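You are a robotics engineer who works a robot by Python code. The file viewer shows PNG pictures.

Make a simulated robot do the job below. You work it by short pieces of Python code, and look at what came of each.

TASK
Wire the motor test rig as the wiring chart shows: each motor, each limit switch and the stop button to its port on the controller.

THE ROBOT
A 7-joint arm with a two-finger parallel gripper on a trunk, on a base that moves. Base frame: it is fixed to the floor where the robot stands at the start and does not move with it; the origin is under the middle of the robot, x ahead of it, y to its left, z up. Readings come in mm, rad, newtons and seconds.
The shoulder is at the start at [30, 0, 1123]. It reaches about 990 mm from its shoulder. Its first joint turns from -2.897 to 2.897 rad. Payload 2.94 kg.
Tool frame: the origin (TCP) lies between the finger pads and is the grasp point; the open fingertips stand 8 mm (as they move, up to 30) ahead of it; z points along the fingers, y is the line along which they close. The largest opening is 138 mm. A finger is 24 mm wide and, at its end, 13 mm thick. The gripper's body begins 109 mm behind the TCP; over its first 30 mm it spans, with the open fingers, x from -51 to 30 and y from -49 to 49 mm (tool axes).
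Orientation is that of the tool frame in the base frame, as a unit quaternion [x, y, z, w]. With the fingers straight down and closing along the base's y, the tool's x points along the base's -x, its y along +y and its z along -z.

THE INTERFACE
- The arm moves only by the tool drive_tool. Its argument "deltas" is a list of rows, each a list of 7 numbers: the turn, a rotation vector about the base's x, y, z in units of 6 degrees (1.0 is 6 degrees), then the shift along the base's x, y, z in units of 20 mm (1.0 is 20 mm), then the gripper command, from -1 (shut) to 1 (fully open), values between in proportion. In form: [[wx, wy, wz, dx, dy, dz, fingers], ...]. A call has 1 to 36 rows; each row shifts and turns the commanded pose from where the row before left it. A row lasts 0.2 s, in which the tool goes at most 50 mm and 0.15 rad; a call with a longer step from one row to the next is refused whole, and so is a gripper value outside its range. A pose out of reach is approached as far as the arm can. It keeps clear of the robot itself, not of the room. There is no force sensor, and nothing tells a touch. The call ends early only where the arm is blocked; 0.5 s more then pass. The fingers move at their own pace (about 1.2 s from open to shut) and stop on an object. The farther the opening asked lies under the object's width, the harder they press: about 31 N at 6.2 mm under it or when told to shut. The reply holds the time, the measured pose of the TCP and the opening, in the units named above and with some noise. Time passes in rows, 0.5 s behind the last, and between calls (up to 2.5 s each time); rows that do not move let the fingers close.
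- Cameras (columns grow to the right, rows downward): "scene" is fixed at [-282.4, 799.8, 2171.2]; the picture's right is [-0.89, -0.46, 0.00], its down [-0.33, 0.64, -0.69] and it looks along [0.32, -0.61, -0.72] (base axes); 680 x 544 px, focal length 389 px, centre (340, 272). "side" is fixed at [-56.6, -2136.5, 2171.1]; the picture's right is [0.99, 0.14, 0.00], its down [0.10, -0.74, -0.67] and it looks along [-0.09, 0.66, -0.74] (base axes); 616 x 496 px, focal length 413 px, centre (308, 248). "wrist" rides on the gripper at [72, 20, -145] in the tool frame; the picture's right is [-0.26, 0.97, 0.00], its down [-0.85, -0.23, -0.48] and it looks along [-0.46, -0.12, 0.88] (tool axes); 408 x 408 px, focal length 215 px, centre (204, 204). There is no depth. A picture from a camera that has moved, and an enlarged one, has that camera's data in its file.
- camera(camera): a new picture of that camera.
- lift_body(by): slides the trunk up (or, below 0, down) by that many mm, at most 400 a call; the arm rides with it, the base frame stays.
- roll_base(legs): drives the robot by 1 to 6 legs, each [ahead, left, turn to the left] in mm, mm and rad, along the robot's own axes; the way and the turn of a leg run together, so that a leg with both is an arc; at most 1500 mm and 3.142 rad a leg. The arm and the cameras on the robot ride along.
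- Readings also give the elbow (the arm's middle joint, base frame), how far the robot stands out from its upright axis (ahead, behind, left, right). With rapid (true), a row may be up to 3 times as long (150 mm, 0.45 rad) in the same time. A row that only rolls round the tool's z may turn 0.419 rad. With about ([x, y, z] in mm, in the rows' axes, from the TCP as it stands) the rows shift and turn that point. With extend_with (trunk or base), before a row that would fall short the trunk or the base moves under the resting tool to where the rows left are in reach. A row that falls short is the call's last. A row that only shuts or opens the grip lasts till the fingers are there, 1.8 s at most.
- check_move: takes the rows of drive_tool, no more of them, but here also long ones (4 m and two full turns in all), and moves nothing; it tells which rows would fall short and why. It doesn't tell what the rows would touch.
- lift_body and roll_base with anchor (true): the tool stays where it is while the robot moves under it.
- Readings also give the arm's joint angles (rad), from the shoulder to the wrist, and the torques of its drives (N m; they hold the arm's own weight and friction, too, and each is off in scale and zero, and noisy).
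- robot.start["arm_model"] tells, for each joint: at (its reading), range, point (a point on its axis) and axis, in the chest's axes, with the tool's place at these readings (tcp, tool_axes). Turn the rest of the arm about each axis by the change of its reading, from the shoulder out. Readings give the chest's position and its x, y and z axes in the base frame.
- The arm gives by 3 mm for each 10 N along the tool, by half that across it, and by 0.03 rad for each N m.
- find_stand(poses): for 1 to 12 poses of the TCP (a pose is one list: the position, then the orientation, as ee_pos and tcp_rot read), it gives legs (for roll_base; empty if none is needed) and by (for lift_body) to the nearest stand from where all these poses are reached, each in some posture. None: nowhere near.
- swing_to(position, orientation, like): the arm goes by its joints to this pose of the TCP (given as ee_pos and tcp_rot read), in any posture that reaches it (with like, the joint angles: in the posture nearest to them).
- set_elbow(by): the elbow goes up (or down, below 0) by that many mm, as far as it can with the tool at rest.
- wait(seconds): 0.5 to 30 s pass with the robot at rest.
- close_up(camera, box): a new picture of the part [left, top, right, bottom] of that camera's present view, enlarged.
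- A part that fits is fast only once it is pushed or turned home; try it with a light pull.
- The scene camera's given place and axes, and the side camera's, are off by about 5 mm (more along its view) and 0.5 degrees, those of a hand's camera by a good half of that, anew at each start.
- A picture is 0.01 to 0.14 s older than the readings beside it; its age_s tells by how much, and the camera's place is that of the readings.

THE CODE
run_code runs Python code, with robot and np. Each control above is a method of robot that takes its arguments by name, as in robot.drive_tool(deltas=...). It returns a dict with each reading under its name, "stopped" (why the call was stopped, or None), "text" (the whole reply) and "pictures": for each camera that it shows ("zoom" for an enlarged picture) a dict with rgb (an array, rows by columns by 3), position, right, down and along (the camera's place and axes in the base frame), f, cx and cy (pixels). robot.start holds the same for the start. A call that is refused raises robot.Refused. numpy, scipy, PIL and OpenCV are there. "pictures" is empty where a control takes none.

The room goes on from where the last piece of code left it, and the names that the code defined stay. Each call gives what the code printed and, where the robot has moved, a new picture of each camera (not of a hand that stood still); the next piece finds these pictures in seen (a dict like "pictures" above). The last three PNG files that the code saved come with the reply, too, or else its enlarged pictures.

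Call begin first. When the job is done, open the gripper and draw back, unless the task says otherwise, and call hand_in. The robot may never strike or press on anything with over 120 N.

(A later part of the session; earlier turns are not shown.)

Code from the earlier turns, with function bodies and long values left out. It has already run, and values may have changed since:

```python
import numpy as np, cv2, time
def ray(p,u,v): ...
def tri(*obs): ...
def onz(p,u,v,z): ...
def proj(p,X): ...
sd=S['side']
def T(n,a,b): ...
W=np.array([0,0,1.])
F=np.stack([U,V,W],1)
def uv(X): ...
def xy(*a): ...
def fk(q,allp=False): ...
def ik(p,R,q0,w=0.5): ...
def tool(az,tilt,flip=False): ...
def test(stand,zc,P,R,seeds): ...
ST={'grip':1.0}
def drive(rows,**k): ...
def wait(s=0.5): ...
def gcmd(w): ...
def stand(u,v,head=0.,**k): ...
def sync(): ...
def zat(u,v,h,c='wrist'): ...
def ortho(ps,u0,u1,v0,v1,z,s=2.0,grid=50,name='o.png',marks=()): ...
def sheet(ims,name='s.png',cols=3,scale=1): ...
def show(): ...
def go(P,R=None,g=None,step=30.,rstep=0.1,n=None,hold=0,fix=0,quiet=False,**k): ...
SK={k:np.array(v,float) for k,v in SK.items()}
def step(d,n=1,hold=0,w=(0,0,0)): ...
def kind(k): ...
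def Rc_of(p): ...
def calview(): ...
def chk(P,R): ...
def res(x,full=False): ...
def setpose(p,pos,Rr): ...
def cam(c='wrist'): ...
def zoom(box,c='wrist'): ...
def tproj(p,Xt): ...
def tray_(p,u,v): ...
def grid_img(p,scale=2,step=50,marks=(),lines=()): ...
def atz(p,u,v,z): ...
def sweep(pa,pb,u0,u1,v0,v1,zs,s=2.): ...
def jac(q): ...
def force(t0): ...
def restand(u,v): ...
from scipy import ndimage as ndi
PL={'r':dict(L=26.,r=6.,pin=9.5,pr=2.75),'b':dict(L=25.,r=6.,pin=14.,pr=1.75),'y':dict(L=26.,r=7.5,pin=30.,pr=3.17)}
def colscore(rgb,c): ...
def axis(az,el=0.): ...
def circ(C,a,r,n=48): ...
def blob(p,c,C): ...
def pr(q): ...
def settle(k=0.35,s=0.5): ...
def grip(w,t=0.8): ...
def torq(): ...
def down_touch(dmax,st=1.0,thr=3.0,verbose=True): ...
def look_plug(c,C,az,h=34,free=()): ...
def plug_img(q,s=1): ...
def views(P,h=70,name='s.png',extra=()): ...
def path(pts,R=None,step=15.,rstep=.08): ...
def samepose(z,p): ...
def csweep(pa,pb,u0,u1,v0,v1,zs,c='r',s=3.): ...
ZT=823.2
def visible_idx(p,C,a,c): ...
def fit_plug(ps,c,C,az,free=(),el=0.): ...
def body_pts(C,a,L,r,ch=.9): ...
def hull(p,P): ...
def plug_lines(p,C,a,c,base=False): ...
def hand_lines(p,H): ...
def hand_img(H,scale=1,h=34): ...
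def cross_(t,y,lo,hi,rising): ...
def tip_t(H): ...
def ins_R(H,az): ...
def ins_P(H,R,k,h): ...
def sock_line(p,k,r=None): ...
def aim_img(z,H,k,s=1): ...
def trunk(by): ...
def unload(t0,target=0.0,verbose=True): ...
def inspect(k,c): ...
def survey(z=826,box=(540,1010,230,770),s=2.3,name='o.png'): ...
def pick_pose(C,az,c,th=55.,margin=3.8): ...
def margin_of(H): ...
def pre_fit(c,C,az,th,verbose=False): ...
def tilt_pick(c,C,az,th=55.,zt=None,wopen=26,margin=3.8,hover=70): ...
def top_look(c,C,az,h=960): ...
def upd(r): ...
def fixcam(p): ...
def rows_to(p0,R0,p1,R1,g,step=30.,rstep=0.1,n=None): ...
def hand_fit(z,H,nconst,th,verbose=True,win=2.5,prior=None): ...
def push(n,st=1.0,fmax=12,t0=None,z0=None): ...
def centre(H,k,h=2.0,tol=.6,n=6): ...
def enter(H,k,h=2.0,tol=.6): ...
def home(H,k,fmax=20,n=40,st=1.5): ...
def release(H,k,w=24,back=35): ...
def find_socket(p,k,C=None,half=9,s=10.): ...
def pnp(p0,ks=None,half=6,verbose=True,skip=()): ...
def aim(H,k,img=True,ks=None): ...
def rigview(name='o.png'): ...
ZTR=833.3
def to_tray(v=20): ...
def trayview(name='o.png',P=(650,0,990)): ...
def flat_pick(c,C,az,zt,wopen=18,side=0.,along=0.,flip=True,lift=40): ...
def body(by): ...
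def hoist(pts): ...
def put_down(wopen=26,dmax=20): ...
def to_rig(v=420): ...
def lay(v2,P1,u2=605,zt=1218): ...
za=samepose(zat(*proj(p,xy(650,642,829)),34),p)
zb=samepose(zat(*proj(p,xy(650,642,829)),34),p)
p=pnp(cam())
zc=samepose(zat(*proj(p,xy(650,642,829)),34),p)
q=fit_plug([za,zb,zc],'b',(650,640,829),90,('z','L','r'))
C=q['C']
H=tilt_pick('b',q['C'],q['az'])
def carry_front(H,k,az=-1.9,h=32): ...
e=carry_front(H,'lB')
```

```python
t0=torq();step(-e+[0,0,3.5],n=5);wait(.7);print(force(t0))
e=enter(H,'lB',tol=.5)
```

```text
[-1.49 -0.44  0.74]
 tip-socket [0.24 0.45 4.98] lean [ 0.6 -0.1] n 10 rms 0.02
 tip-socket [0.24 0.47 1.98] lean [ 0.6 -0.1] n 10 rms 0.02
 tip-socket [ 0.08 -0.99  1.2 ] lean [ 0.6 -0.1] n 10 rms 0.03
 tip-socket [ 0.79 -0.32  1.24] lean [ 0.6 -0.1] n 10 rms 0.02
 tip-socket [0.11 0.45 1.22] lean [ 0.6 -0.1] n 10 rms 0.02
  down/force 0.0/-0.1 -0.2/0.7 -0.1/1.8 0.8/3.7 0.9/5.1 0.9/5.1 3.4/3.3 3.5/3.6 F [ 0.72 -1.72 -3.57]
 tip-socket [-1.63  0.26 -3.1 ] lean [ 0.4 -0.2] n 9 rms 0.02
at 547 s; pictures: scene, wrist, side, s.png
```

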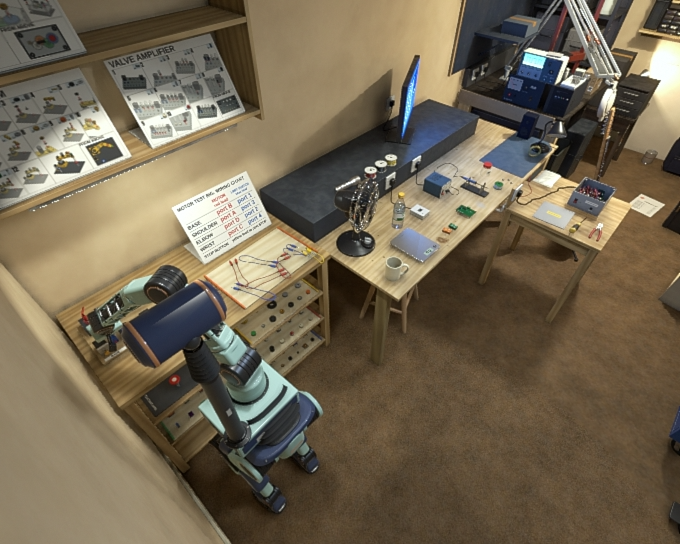

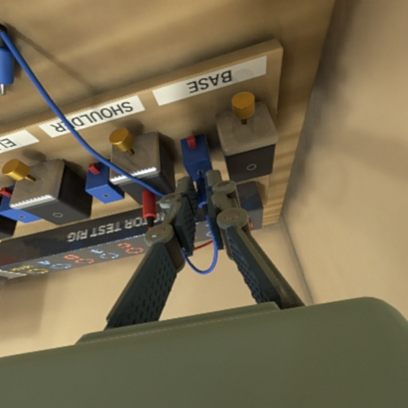

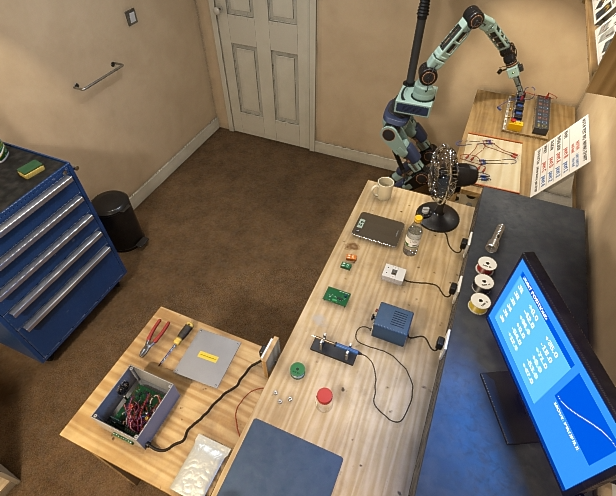

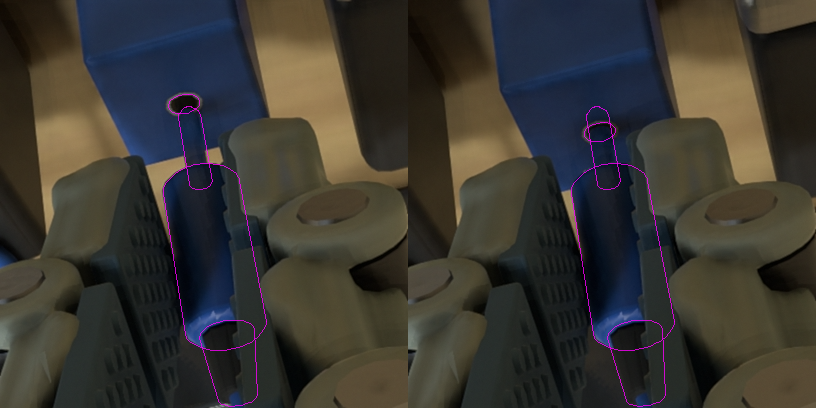

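```python
z,_=hand_img(H);H=hand_fit(z,H,-20.3,55)
def finish(H,k,w=18,back=35,fmax=20):
    e,z=home(H,k,fmax);i0=aim_img(z,H,k)
    if e[2]<-PL[H['c']]['pin']+1.0:
        i1,z1=release(H,k,w,back);sheet([i0,i1,z1]);return True
    sheet([i0]);print('NOT HOME');return False
finish(H,'lB')
```

```text
hand C [-7.05  0.   25.32] pitch -1.2 res [ 0.    0.02 -0.02] edge [ 0.3 11.3  5.1] wt [0. 1. 1.]
  down/force 5.0/2.8 6.6/3.7 7.3/5.5 7.3/7.5 9.3/9.2 9.2/11.0 11.6/8.4 12.9/8.8 12.9/10.2 13.0/13.3 13.1/15.3 13.3/18.2 13.3/19.8 13.4/21.2 F [  1.59  -0.81 -21.24]
 tip-socket [  0.67   0.2  -13.12] lean [ 2.2 -0.2] n 9 rms 0.02
  F [ 0.01 -2.85  2.91] meas [782.29 653.34 903.78]
 tip-socket [  0.12   0.1  -13.04] lean [ 0.6 -0.2] n 9 rms 0.02
at 570 s; pictures: scene, wrist, side, s.png
```

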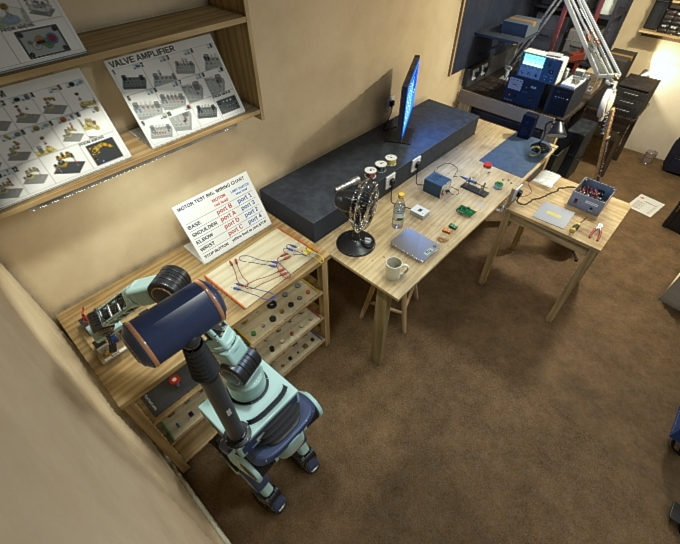

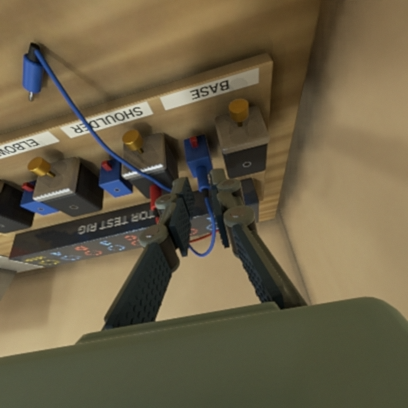

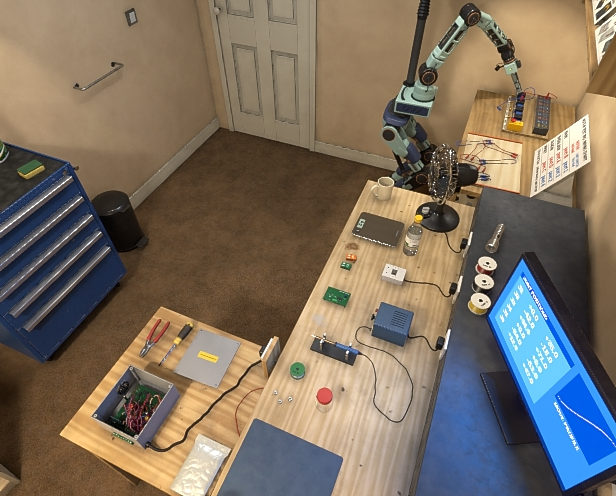

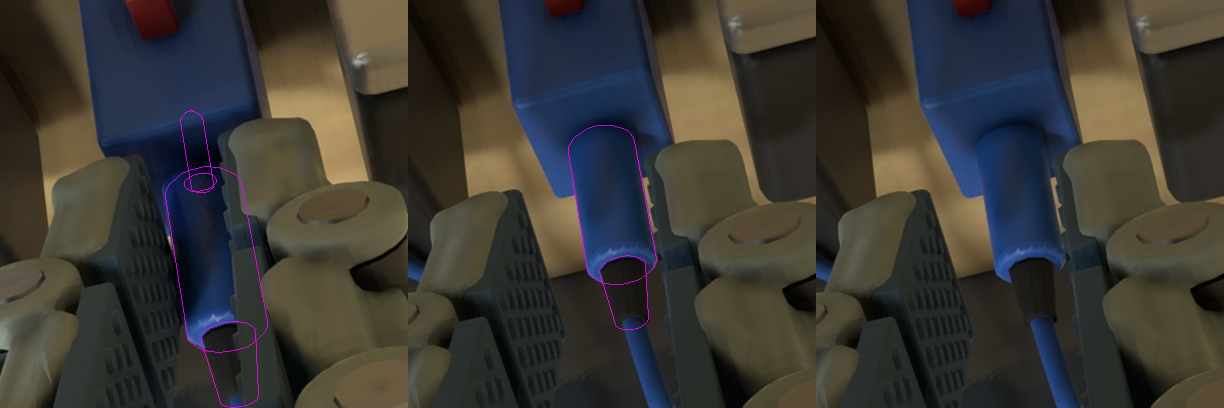

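```python
lib19 = r'''
def seat(z,k,c):
    """height of the plug's shoulder above the socket, from the relief's base edge and end edge"""
    d=PL[c];L=d['L'];A=z['rgb'].astype(np.float32)
    ch={'r':A[...,0]-A[...,1],'b':A[...,2]-A[...,0],'y':(A[...,0]+A[...,1])/2-A[...,2]*1.5}[c]
    C=SK[k]+[0,0,L/2];P=lambda X:proj(z,X@F.T);p0=P(C);e=P(C-W*10)-p0;pz=np.linalg.norm(e)/10;e/=np.linalg.norm(e);l=np.array([-e[1],e[0]])
    ppm=z['f']/((xy(C)-z['position'])@z['along']);t=np.arange(-34*ppm,34*ppm,.5)
    pc=np.mean([ndi.map_coordinates(ch,(p0+np.outer(t,e)+l*o*ppm-.5).T[::-1],order=1,mode='nearest') for o in (-.4,0,.4)],0)
    s=lambda X:((P(X)-p0)@e).max()
    m=[s(body_pts(C,-W,L,d['r'])),s(circ(C+W*L/2,W,d.get('rr',3.9)))]
    ob=[cross_(t,pc,m[0]-3*ppm,m[0]+2*ppm,False),cross_(t,pc,m[1]-3*ppm,m[1]+2*ppm,True)]
    return [(round((mm-o[0])/pz,2),round(o[1],1)) for mm,o in zip(m,ob)]
def inspect(k,c):
    p=pnp(cam(),verbose=False);d=PL[c];C=SK[k]+[0,0,d['L']/2];z=samepose(zat(*proj(p,xy(C)),34),p)
    print(' seat gap (edge strength)',k,[tuple(map(float,s)) for s in seat(z,k,c)],'n',p['n'],'rms %.2f'%p['rms'])
    return grid_img(z,1,0,lines=plug_lines(z,C,-W,c)[::2]),z
def away(v,u=660):
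    zt=uv(ST['R'][:,2]);step(-zt*45+[0,0,25],n=5);go((u,v,1040),tool(0,0),step=20,quiet=True);grip(138,.5);settle();return survey()
'''
open('lib19.py','w').write(lib19); exec(lib19)
inspect('lB','b');p=away(560)
```

```text
seat gap (edge strength) lB [(0.33, 1.7), (0.3, 10.5)] n 8 rms 0.02
at 575 s; pictures: scene, wrist, side, o.png
```

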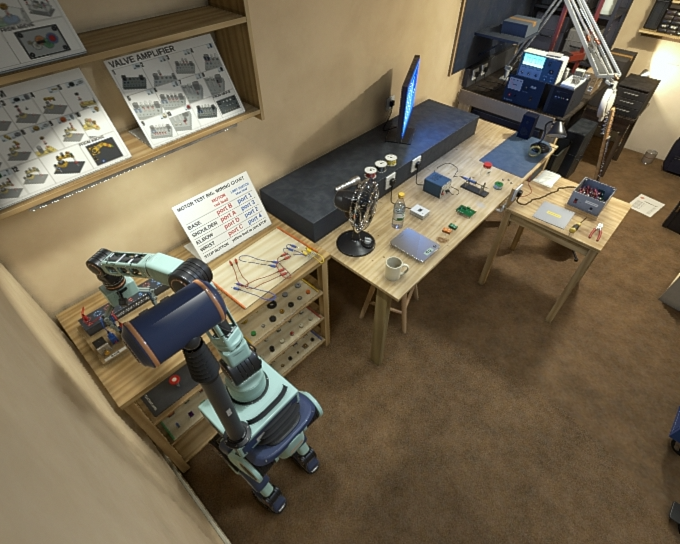

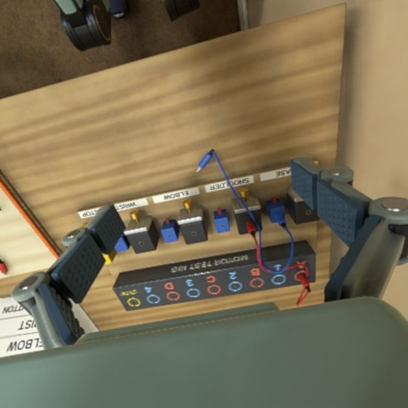

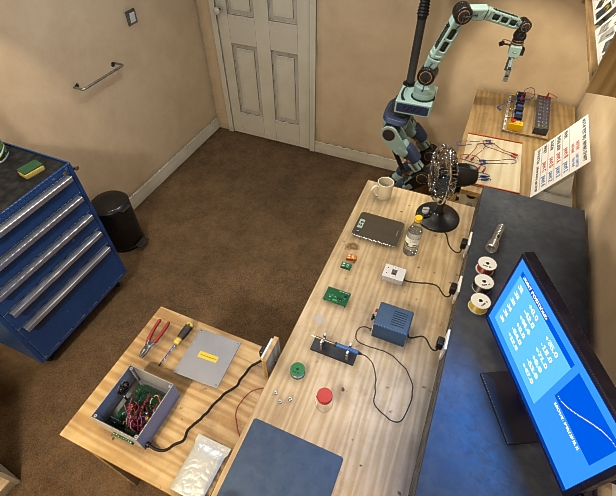

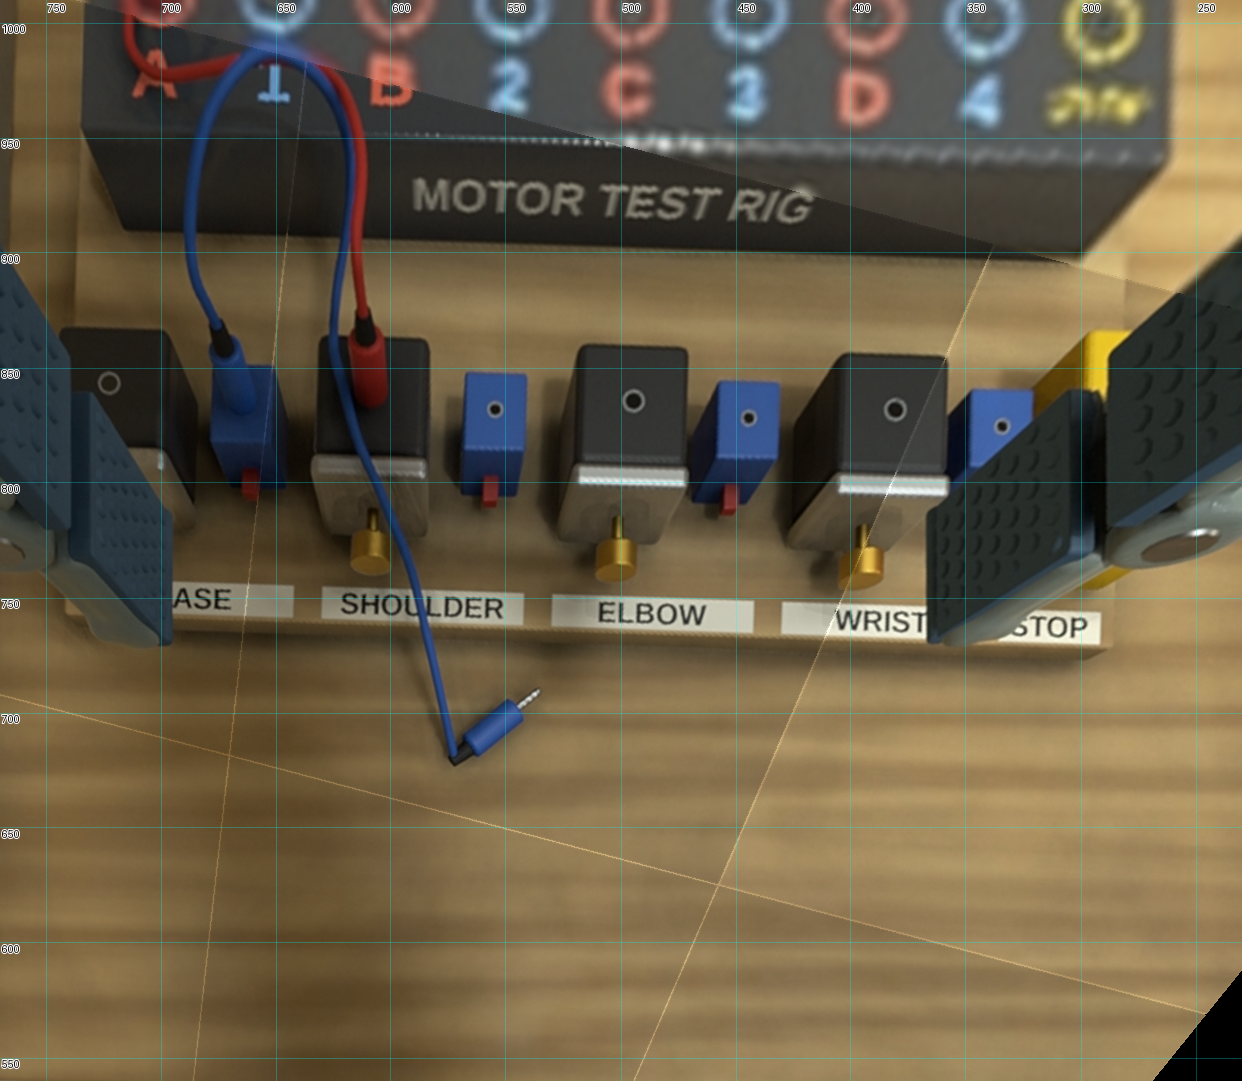

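```python
go((690,555,1000),tool(-49,0,True),g=gcmd(28),quiet=True);show()
ok=flat_pick('b',(693,555),-49,ZT,wopen=20,along=4,lift=25);print(ok);show()
```

```text
t 580.3 uv [ 689.2   554.51 1000.6 ] tilt 0.2 az 27.2 w 27.9 q [ 0.35  0.38  0.78  1.61 -0.28  1.26 -1.8 ] elb [ 381.87  402.16 1348.1 ] chest [ 196.8   432.39 1024.2 ]
{'u': 691.57, 'v': 556.03, 'z': 829.2, 'az': -50.68, 'el': 0.0, 'L': 26.0, 'r': 5.8, 'rms': 0.34}
 touch True z 849.7 (plan 847.5) [ 0.65  0.48 -5.2 ]
 width 11.8 11.8
True
t 596.5 uv [693.94 550.62 875.  ] tilt 0.4 az 52.9 w 11.8 q [ 0.31  0.54  0.7   1.8  -0.41  0.96 -1.68] elb [ 430.73  390.96 1317.7 ] chest [ 195.44  434.63 1024.3 ]
at 596 s; pictures: scene, wrist, side, s.png
```

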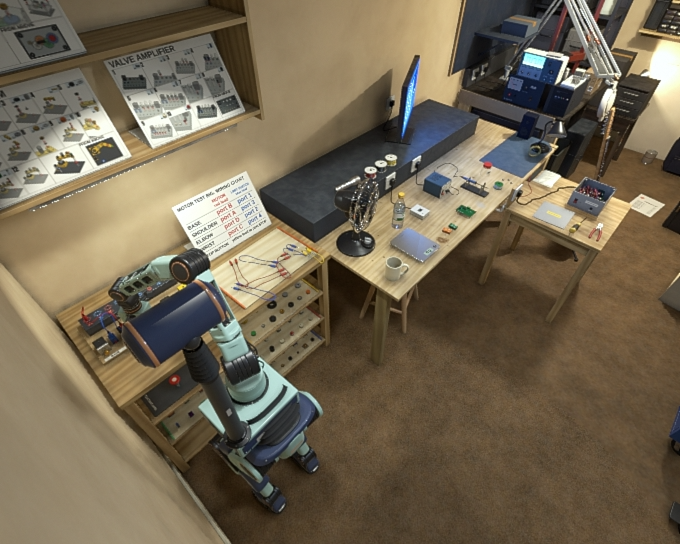

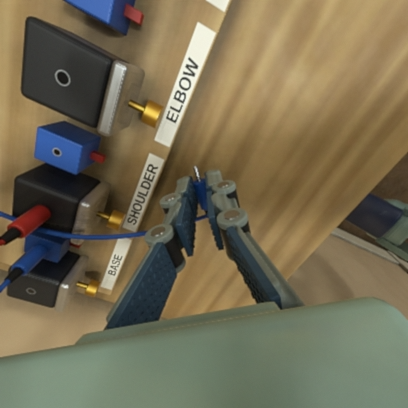

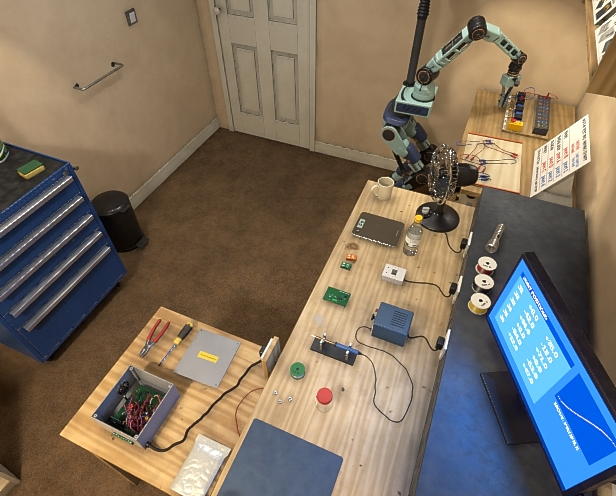

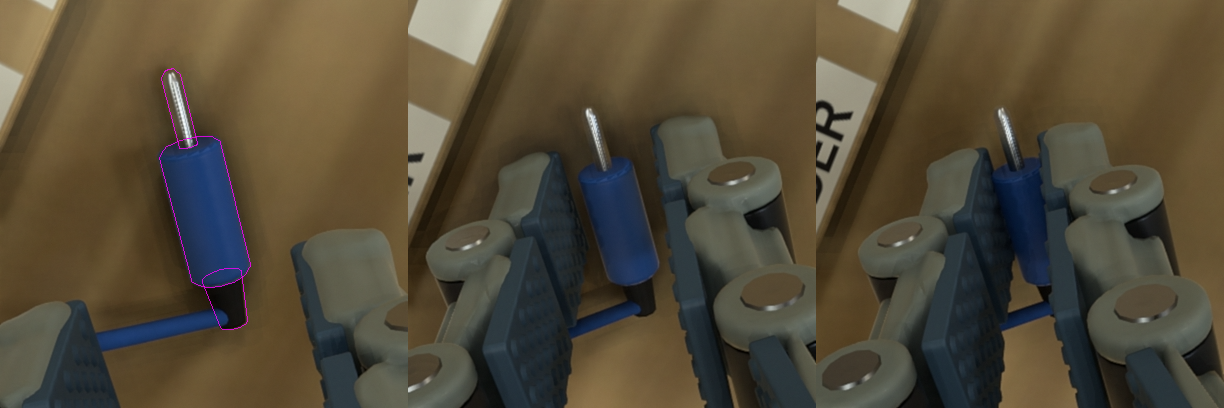

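```python
src=open('lib14.py').read()
src=src.replace("n=(n+H['n'])/2","n=.7*H['n']+.3*(-19.7 if c!='y' else -18.)")
exec(src);open('lib14.py','w').write(src)
def replace_at(P,az,flip=True,h=900):
    p=uv(ST['pc']);path([(p[0]-10,p[1],h),((P[0],P[1],h),tool(az,0,flip)),(P[0],P[1],857)],step=10);settle();put_down()
    step((0,0,50),n=4);settle()
replace_at((645,478),-72)
q=look_plug('b',(644,482,829.2),-72);pr(q);show()
if q['rms']<.7: H=tilt_pick('b',q['C'],q['az']);show()
```

```text
down True [647.36 476.89 848.9 ]
{'u': 646.96, 'v': 483.16, 'z': 829.2, 'az': -86.09, 'el': 0.0, 'L': 26.0, 'r': 5.8, 'rms': 0.31}
t 612.6 uv [645.96 477.58 929.7 ] tilt 0.3 az -92.6 w 25.5 q [ 0.48  0.28  0.67  1.93 -0.21  1.   -1.59] elb [ 345.81  394.73 1364.8 ] chest [ 195.44  434.63 1024.3 ]
 hover: daz -0.0 shift [-0.46  1.44  0.  ] rms 0.85
 down: hit True z 848.9 (plan 847.2) along -0.4 side -6.9 pitch -0.2
 down: hit True z 847.8 (plan 847.2) along 0.0 side 0.0 pitch -0.9
 width 11.5 n by touch -17.7 by pose -18.7
 hand C [-5.38  0.   25.42] pitch 0.1 res [-0.01  0.02 -0.03] edge [13.9  3.   1.5] wt [1.   0.75 0.38]
 margin 3.9
t 635.4 uv [652.13 502.85 876.74] tilt 55.2 az -86.2 w 11.5 q [-0.29  0.74  0.42  1.76 -0.97  1.57 -0.44] elb [ 475.17  526.27 1270.  ] chest [ 195.44  434.63 1024.  ]
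at 635 s; pictures: scene, wrist, side, s.png
```

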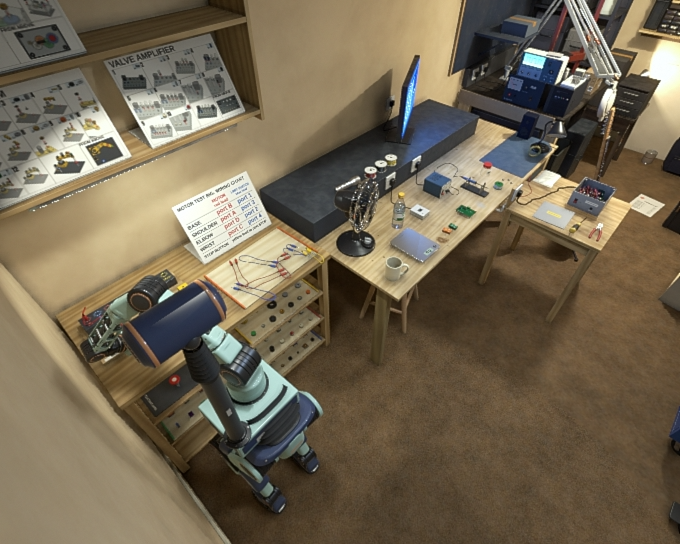

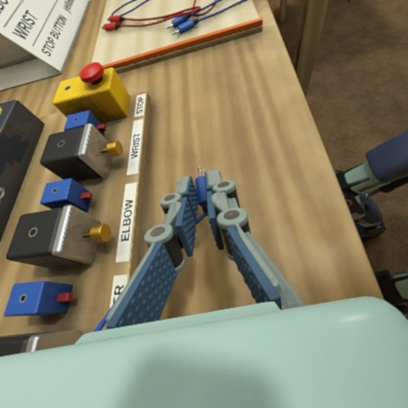

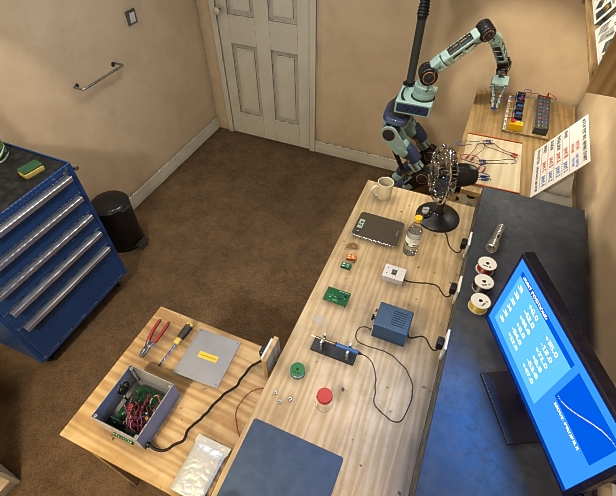

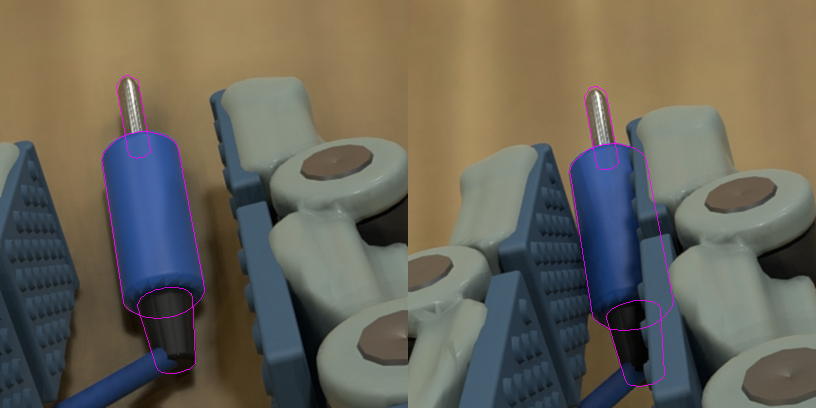

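```python
def carry_port(H,k,az=70,h=35,via=None,zs=1040):
    R=ins_R(H,az);P=uv(ST['pc']);T=ins_P(H,R,k,h)
    go((P[0]+15,P[1],zs-30),step=15,quiet=True)
    vm=(P[1]+T[1])/2
    go((730,vm,zs+10),R,step=15,rstep=.08,quiet=True)
    path((via or [(850,(vm+T[1])/2,zs+40),(T[0]-25,T[1]+15,zs)])+[T+[0,5,25],T],step=12);settle(s=1.);show()
    e,a,z=aim(H,k);H1=hand_fit(z,H,H['n'],H['th'])
    v=zat(*proj(sd,xy(870,T[1]-30,900)),40,'side');sheet([aim_img(z,H,k),v]);return e
e=carry_port(H,'1')
```

```text
t 649.2 uv [937.7  619.47 964.2 ] tilt 35.3 az 69.8 w 11.5 q [ 0.16  0.96  0.52  0.85  0.14  1.11 -1.16] elb [ 539.56  400.73 1204.4 ] chest [ 195.44  434.63 1023.9 ]
 tip-socket [-0.12 -0.98 34.36] lean [0.2 0.1] n 4 rms 0.02
 hand C [-5.43  0.   25.35] pitch 1.3 res [-0.01  0.   -0.  ] edge [7.6 8.8 0.4] wt [1. 1. 0.]
at 649 s; pictures: scene, wrist, side, s.png
```

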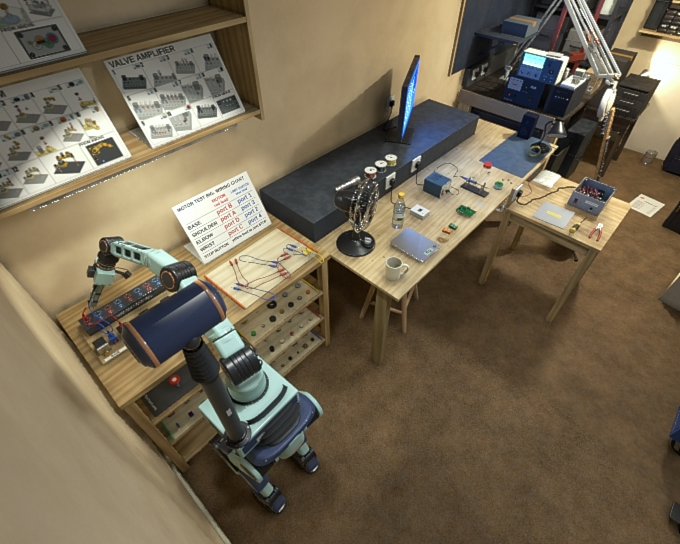

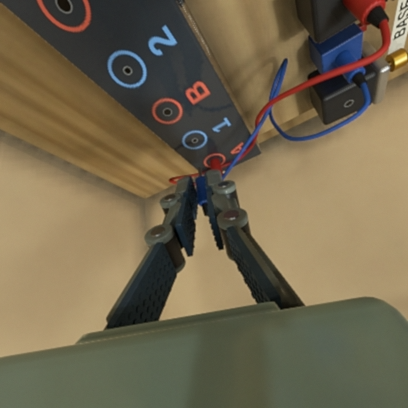

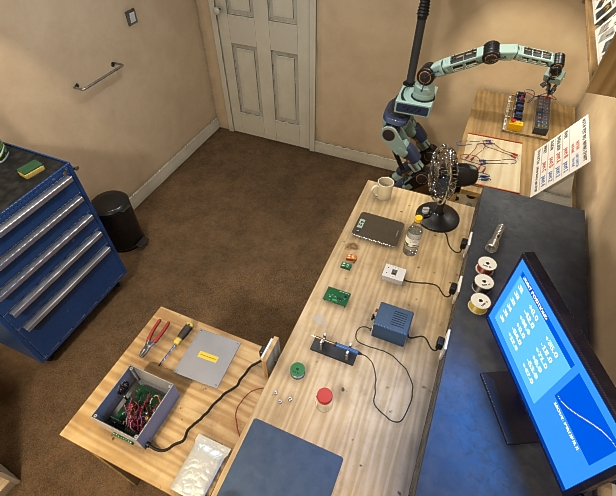

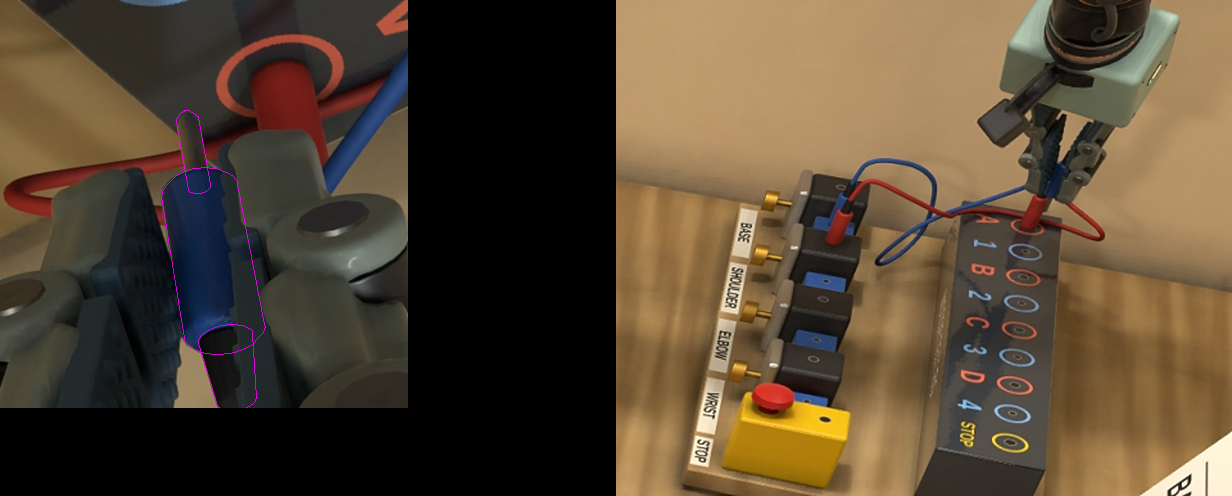

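```python
def descend_enter(H,k,e,tol=.5):
    t0=torq();step(-e+[0,0,3.5],n=5);wait(.7);f=force(t0)
    if np.linalg.norm(f)>4: print('force on the way down',f);return None
    return enter(H,k,tol=tol)
e=descend_enter(H,'1',e)
```

```text
tip-socket [-0.92  0.3   3.59] lean [0.2 0.1] n 5 rms 0.05
 tip-socket [ 0.07 -0.66  2.11] lean [0.2 0.1] n 5 rms 0.04
 tip-socket [ 0.09 -0.63  2.08] lean [0.2 0.2] n 5 rms 0.05
 tip-socket [0.08 0.62 2.18] lean [0.2 0.1] n 5 rms 0.05
 tip-socket [0.09 0.6  2.16] lean [0.2 0.1] n 5 rms 0.05
 tip-socket [-0.41 -0.97  1.74] lean [0.2 0.1] n 5 rms 0.03
  down/force 0.0/-0.0 2.0/0.1 2.0/0.2 4.1/0.3 5.5/1.6 5.6/1.7 4.7/3.0 6.6/3.9 F [ 1.    1.31 -3.91]
 tip-socket [-0.22 -0.5  -3.95] lean [0.3 0.2] n 4 rms 0.01
at 669 s; pictures: scene, wrist, side, s.png
```

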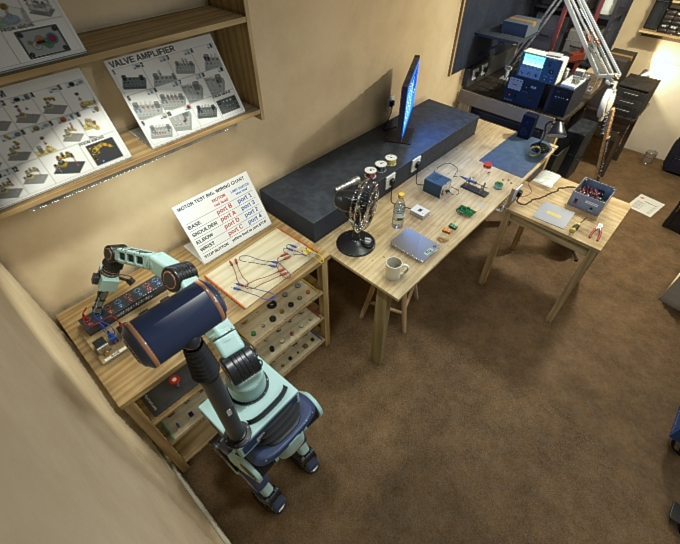

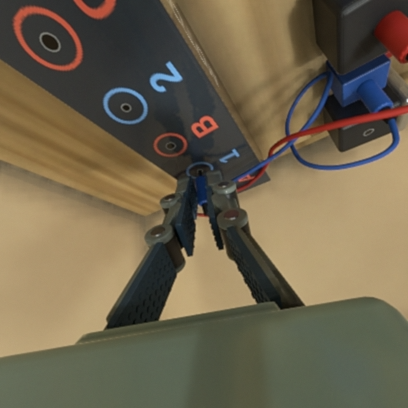

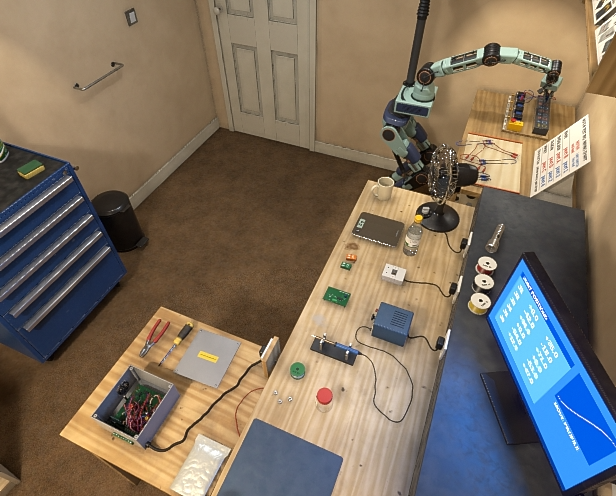

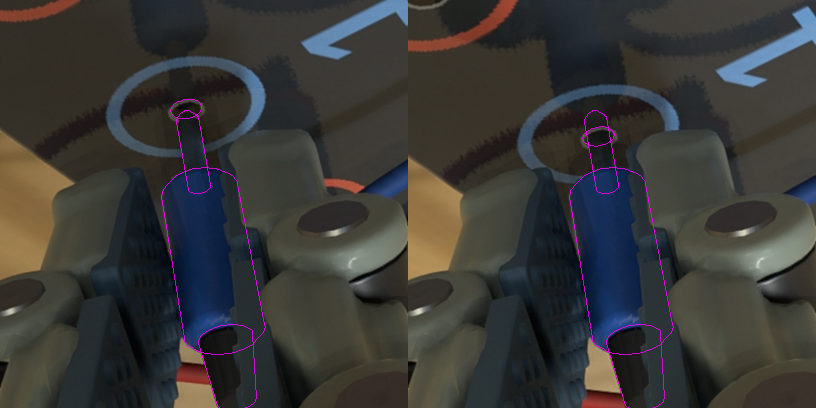

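```python
def leave_port(v=540):
    zt=uv(ST['R'][:,2]);step(-zt*40+[0,0,40],n=5);go((790,v,1110),tool(0,0),step=20,quiet=True);grip(138,.5);settle();return rigview()
if finish(H,'1',w=22): p=leave_port(580)
```

```text
down/force 9.1/3.2 9.2/3.2 9.6/4.5 10.9/6.3 11.1/7.0 11.4/8.3 11.4/10.3 14.0/9.1 17.1/8.9 17.2/11.5 17.2/14.4 17.2/15.9 17.3/17.2 17.4/20.0 F [  2.32   2.06 -20.04]
 tip-socket [  0.    -0.27 -13.43] lean [0.9 0.9] n 4 rms 0.03
  F [-0.03  1.74  3.95] meas [935.86 620.66 914.69]
 tip-socket [ -0.14  -0.57 -13.28] lean [ 0.1 -0.4] n 4 rms 0.01
 seat gap (edge strength) 1 [(-0.0, 4.4), (0.54, 9.1)] n 4 rms 0.02
at 698 s; pictures: scene, wrist, side, s.png, o.png
```

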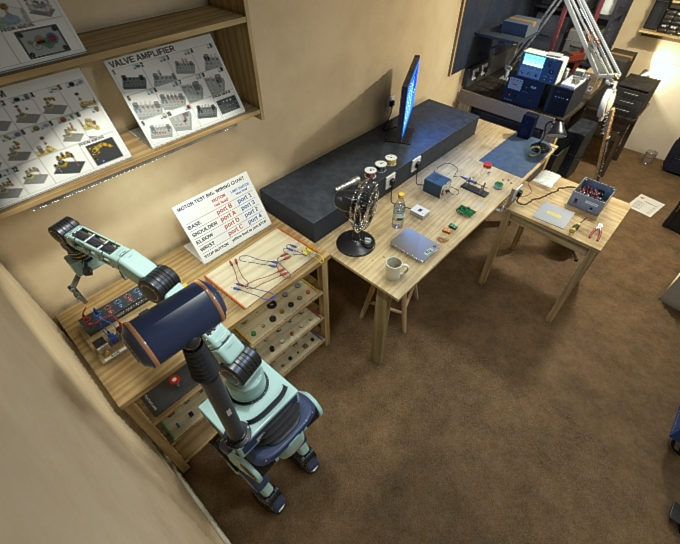

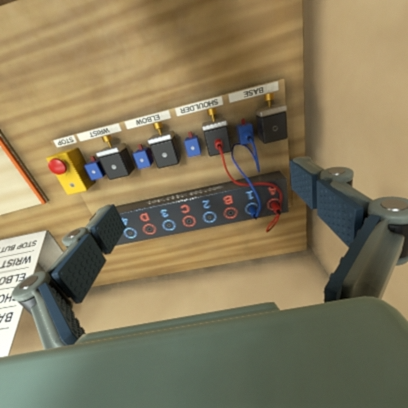

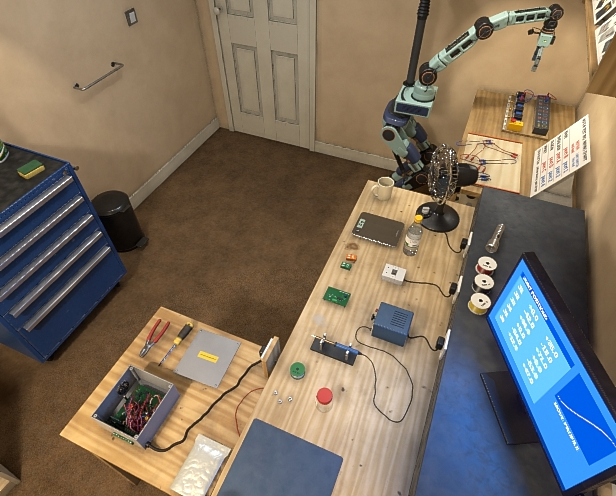

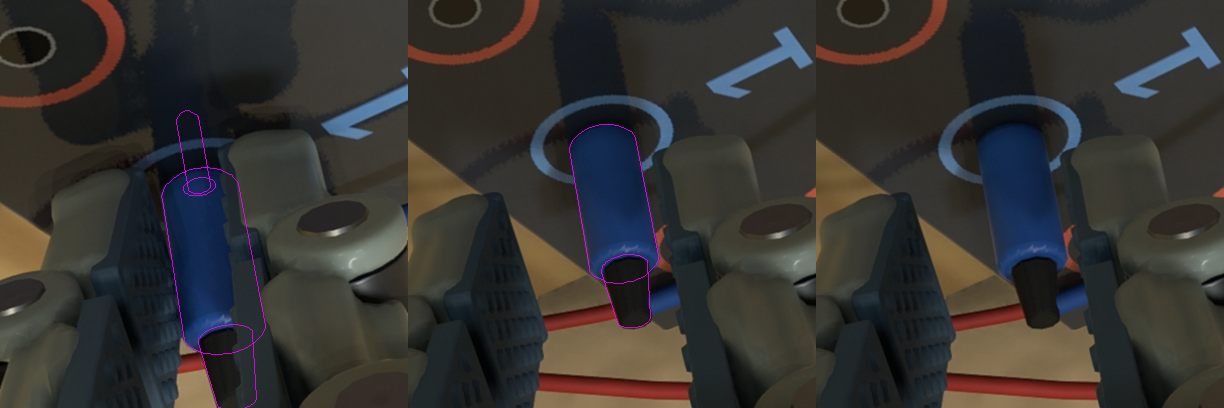

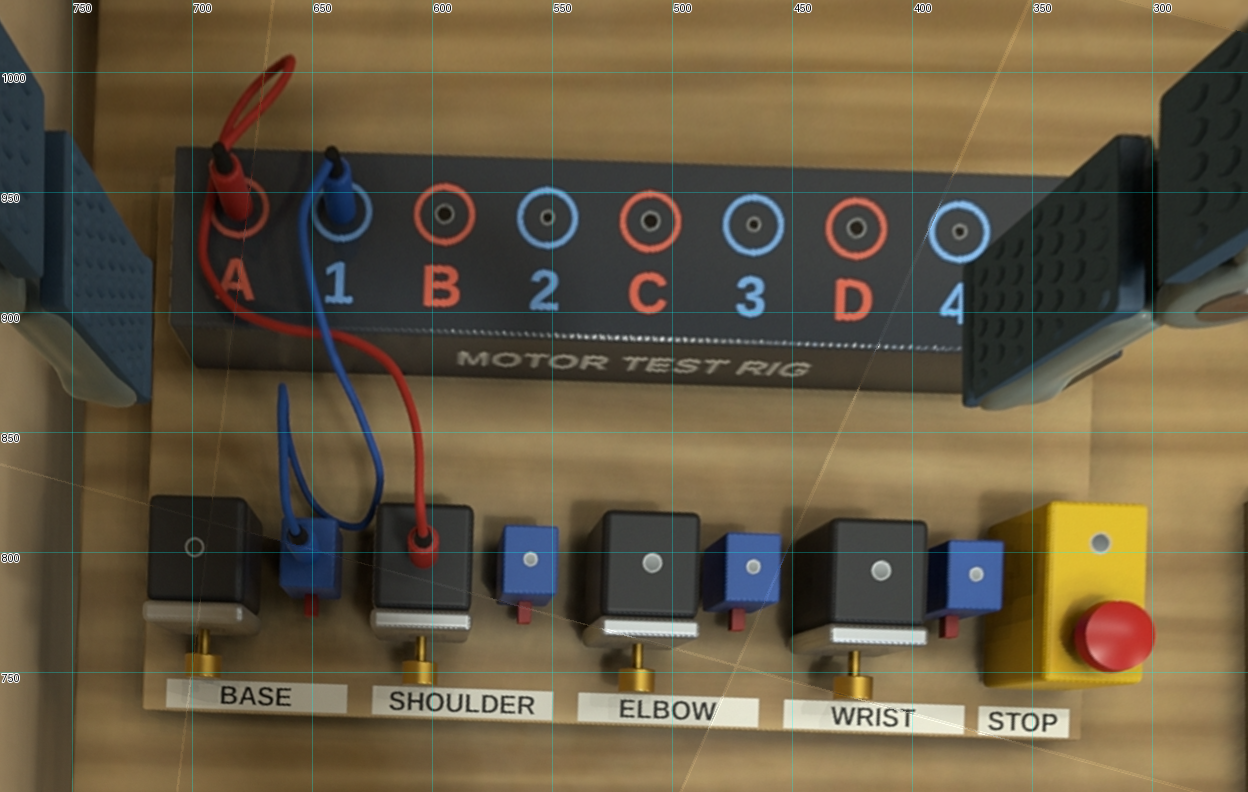

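```python
to_tray(60)
go((740,50,1000),tool(-18,0),g=gcmd(28),quiet=True)
ok=flat_pick('r',(800,43),-18,ZTR,side=-.6,flip=False);print(ok);show()
```

```text
stand drift [0. 0. 0.]
t 705.4 uv [ 641.08   54.07 1057.7 ] tilt 0.5 az 141.6 w 137.7 q [0.05 0.09 0.04 1.72 0.   1.34 0.  ] elb [ 293.22   52.19 1381.6 ] chest [ 200.67   53.42 1022.8 ]
{'u': 799.72, 'v': 45.19, 'z': 839.3, 'az': -27.27, 'el': 0.0, 'L': 26.0, 'r': 5.8, 'rms': 0.21}
 touch True z 861.8 (plan 857.6) [ 0.49  0.23 -5.35]
 width 12.3 12.3
True
t 723.6 uv [799.12  44.37 900.  ] tilt 0.1 az -96.8 w 12.3 q [ 0.    0.63 -0.03  1.39  0.02  1.12  0.45] elb [ 470.61   56.52 1292.  ] chest [ 200.77   53.45 1022.8 ]
at 724 s; pictures: scene, wrist, side, s.png
```

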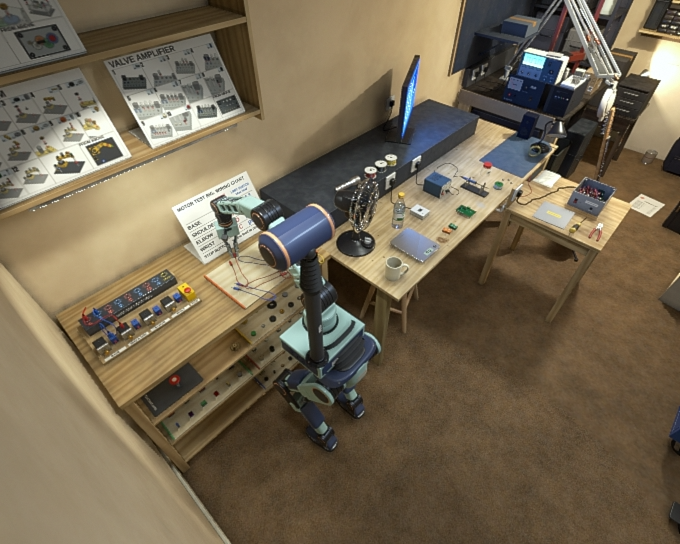

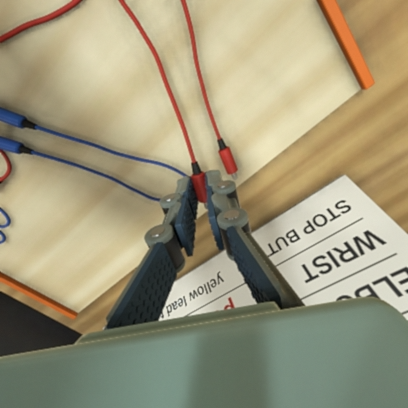

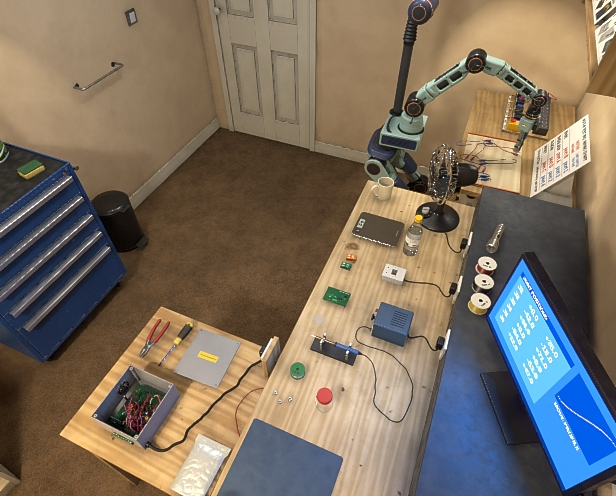

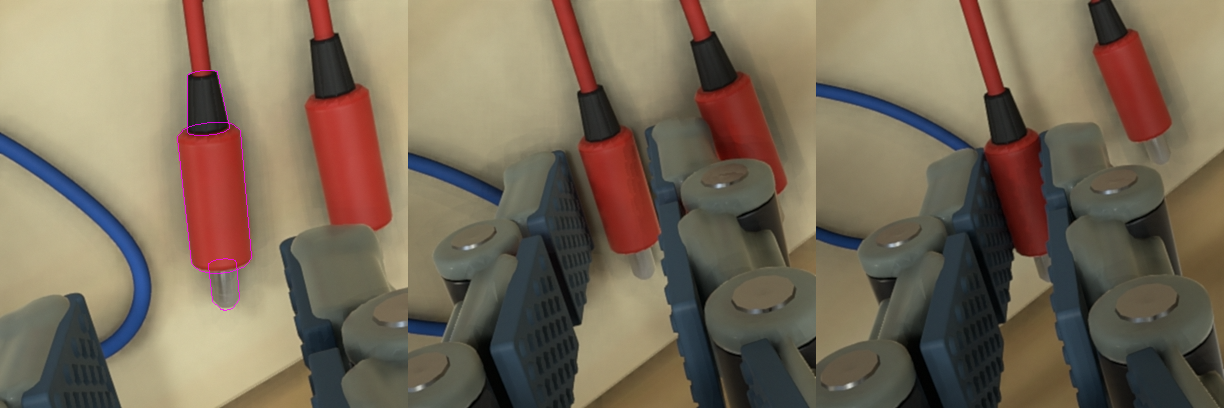

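```python
path([(790,55,960),(740,70,1080)],step=12);wait(.8);print(ST['r']['gripper_width']);views((720,70,930),70)
```

```text
12.3
at 729 s; pictures: scene, wrist, side, s.png
```

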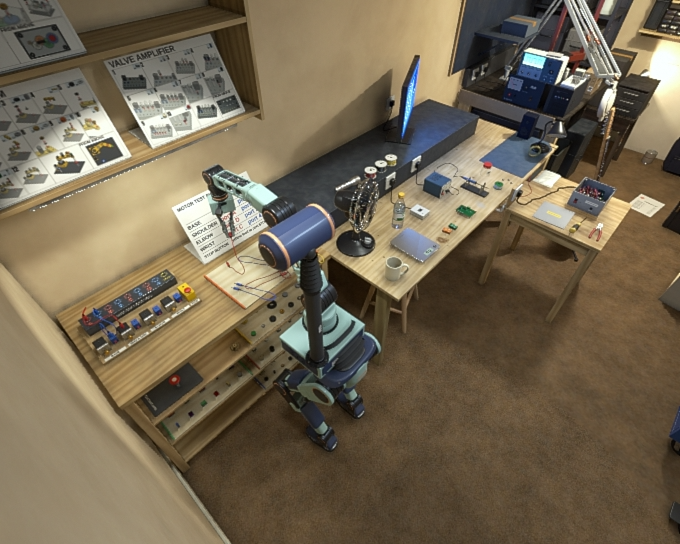

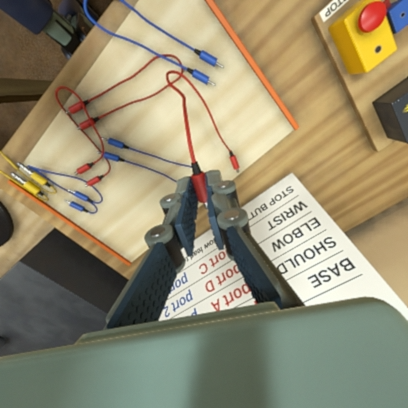

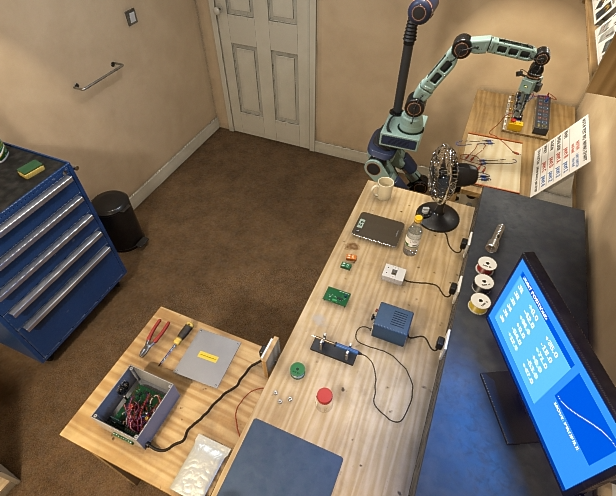

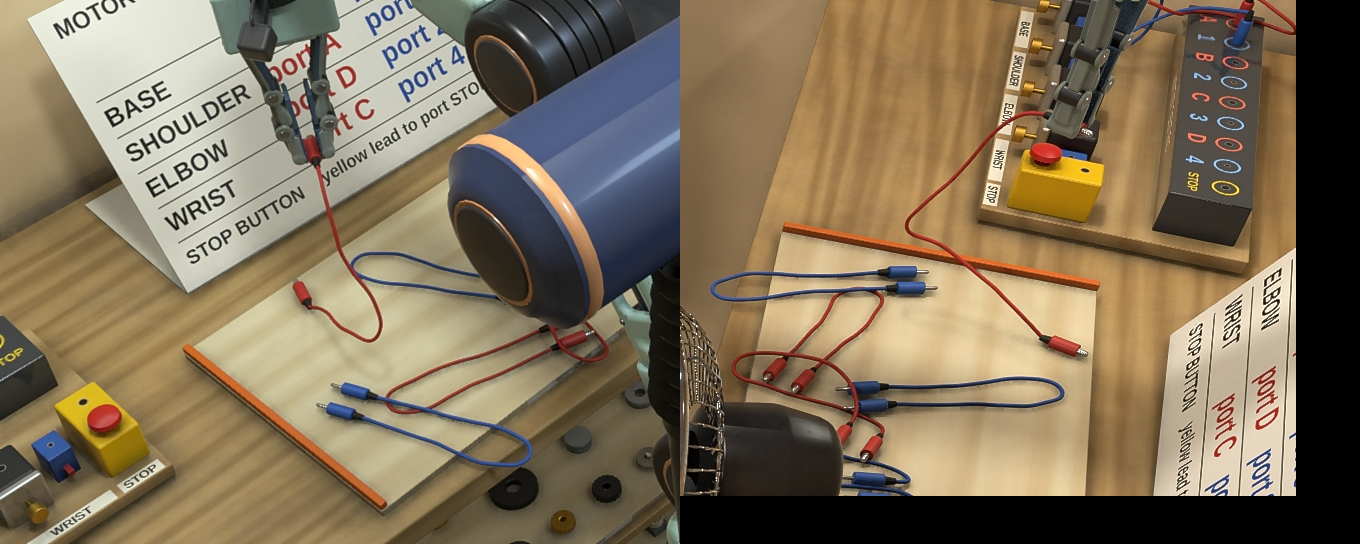

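```python
def to_rig(R,v=420):
    vc=uv(ST['r']['chest position'])[1]
    go((615,vc,1290),R,step=15,rstep=0.08,quiet=True);wait(.5);restand(200,v);settle(.7)
def lay(v2,P1,u2=605,zt=1218,s=1):
    go((u2,v2+s*10,zt+45),step=15,quiet=True);wait(2.)
    vm=max(P1[1],v2+150) if s>0 else min(P1[1],v2-150)
    path([(u2,v2+s*20,zt+5),(u2,v2+s*60,zt-25),(u2,v2+s*130,zt-60),((u2+P1[0])/2,vm,1020)],step=10)
    trunk(1023-ST['r']['chest position'][2])
    path([(P1[0],P1[1],900),(P1[0],P1[1],860)],step=12);settle();put_down();step((0,0,100),n=6)
def stageview(v=520,u=670):
    go((u,v,1030),tool(0,0),g=1.0,quiet=True);settle(s=.8);return survey()
hoist([(715,65,1170)])
to_rig(tool(-90,0));lay(650,(640,380),u2=630,s=-1)
p=stageview()
```

```text
t 739.3 uv [ 715.89   63.79 1291.2 ] tilt 0.2 az 128.1 w 12.3 q [-0.03  0.35 -0.03  0.99  0.01  1.8   0.49] elb [ 383.68   57.05 1450.3 ] chest [ 198.32   53.37 1123.6 ]
stand drift [0. 0. 0.]
t 749.8 uv [ 620.73  417.33 1288.5 ] tilt 0.3 az -65.0 w 12.3 q [-0.12  0.03 -0.13  1.41  0.    1.7   1.57] elb [ 277.76  422.   1479.2 ] chest [ 204.05  421.89 1121.4 ]
 down True [638.83 380.02 850.7 ]
at 787 s; pictures: scene, wrist, side, s.png, o.png
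```

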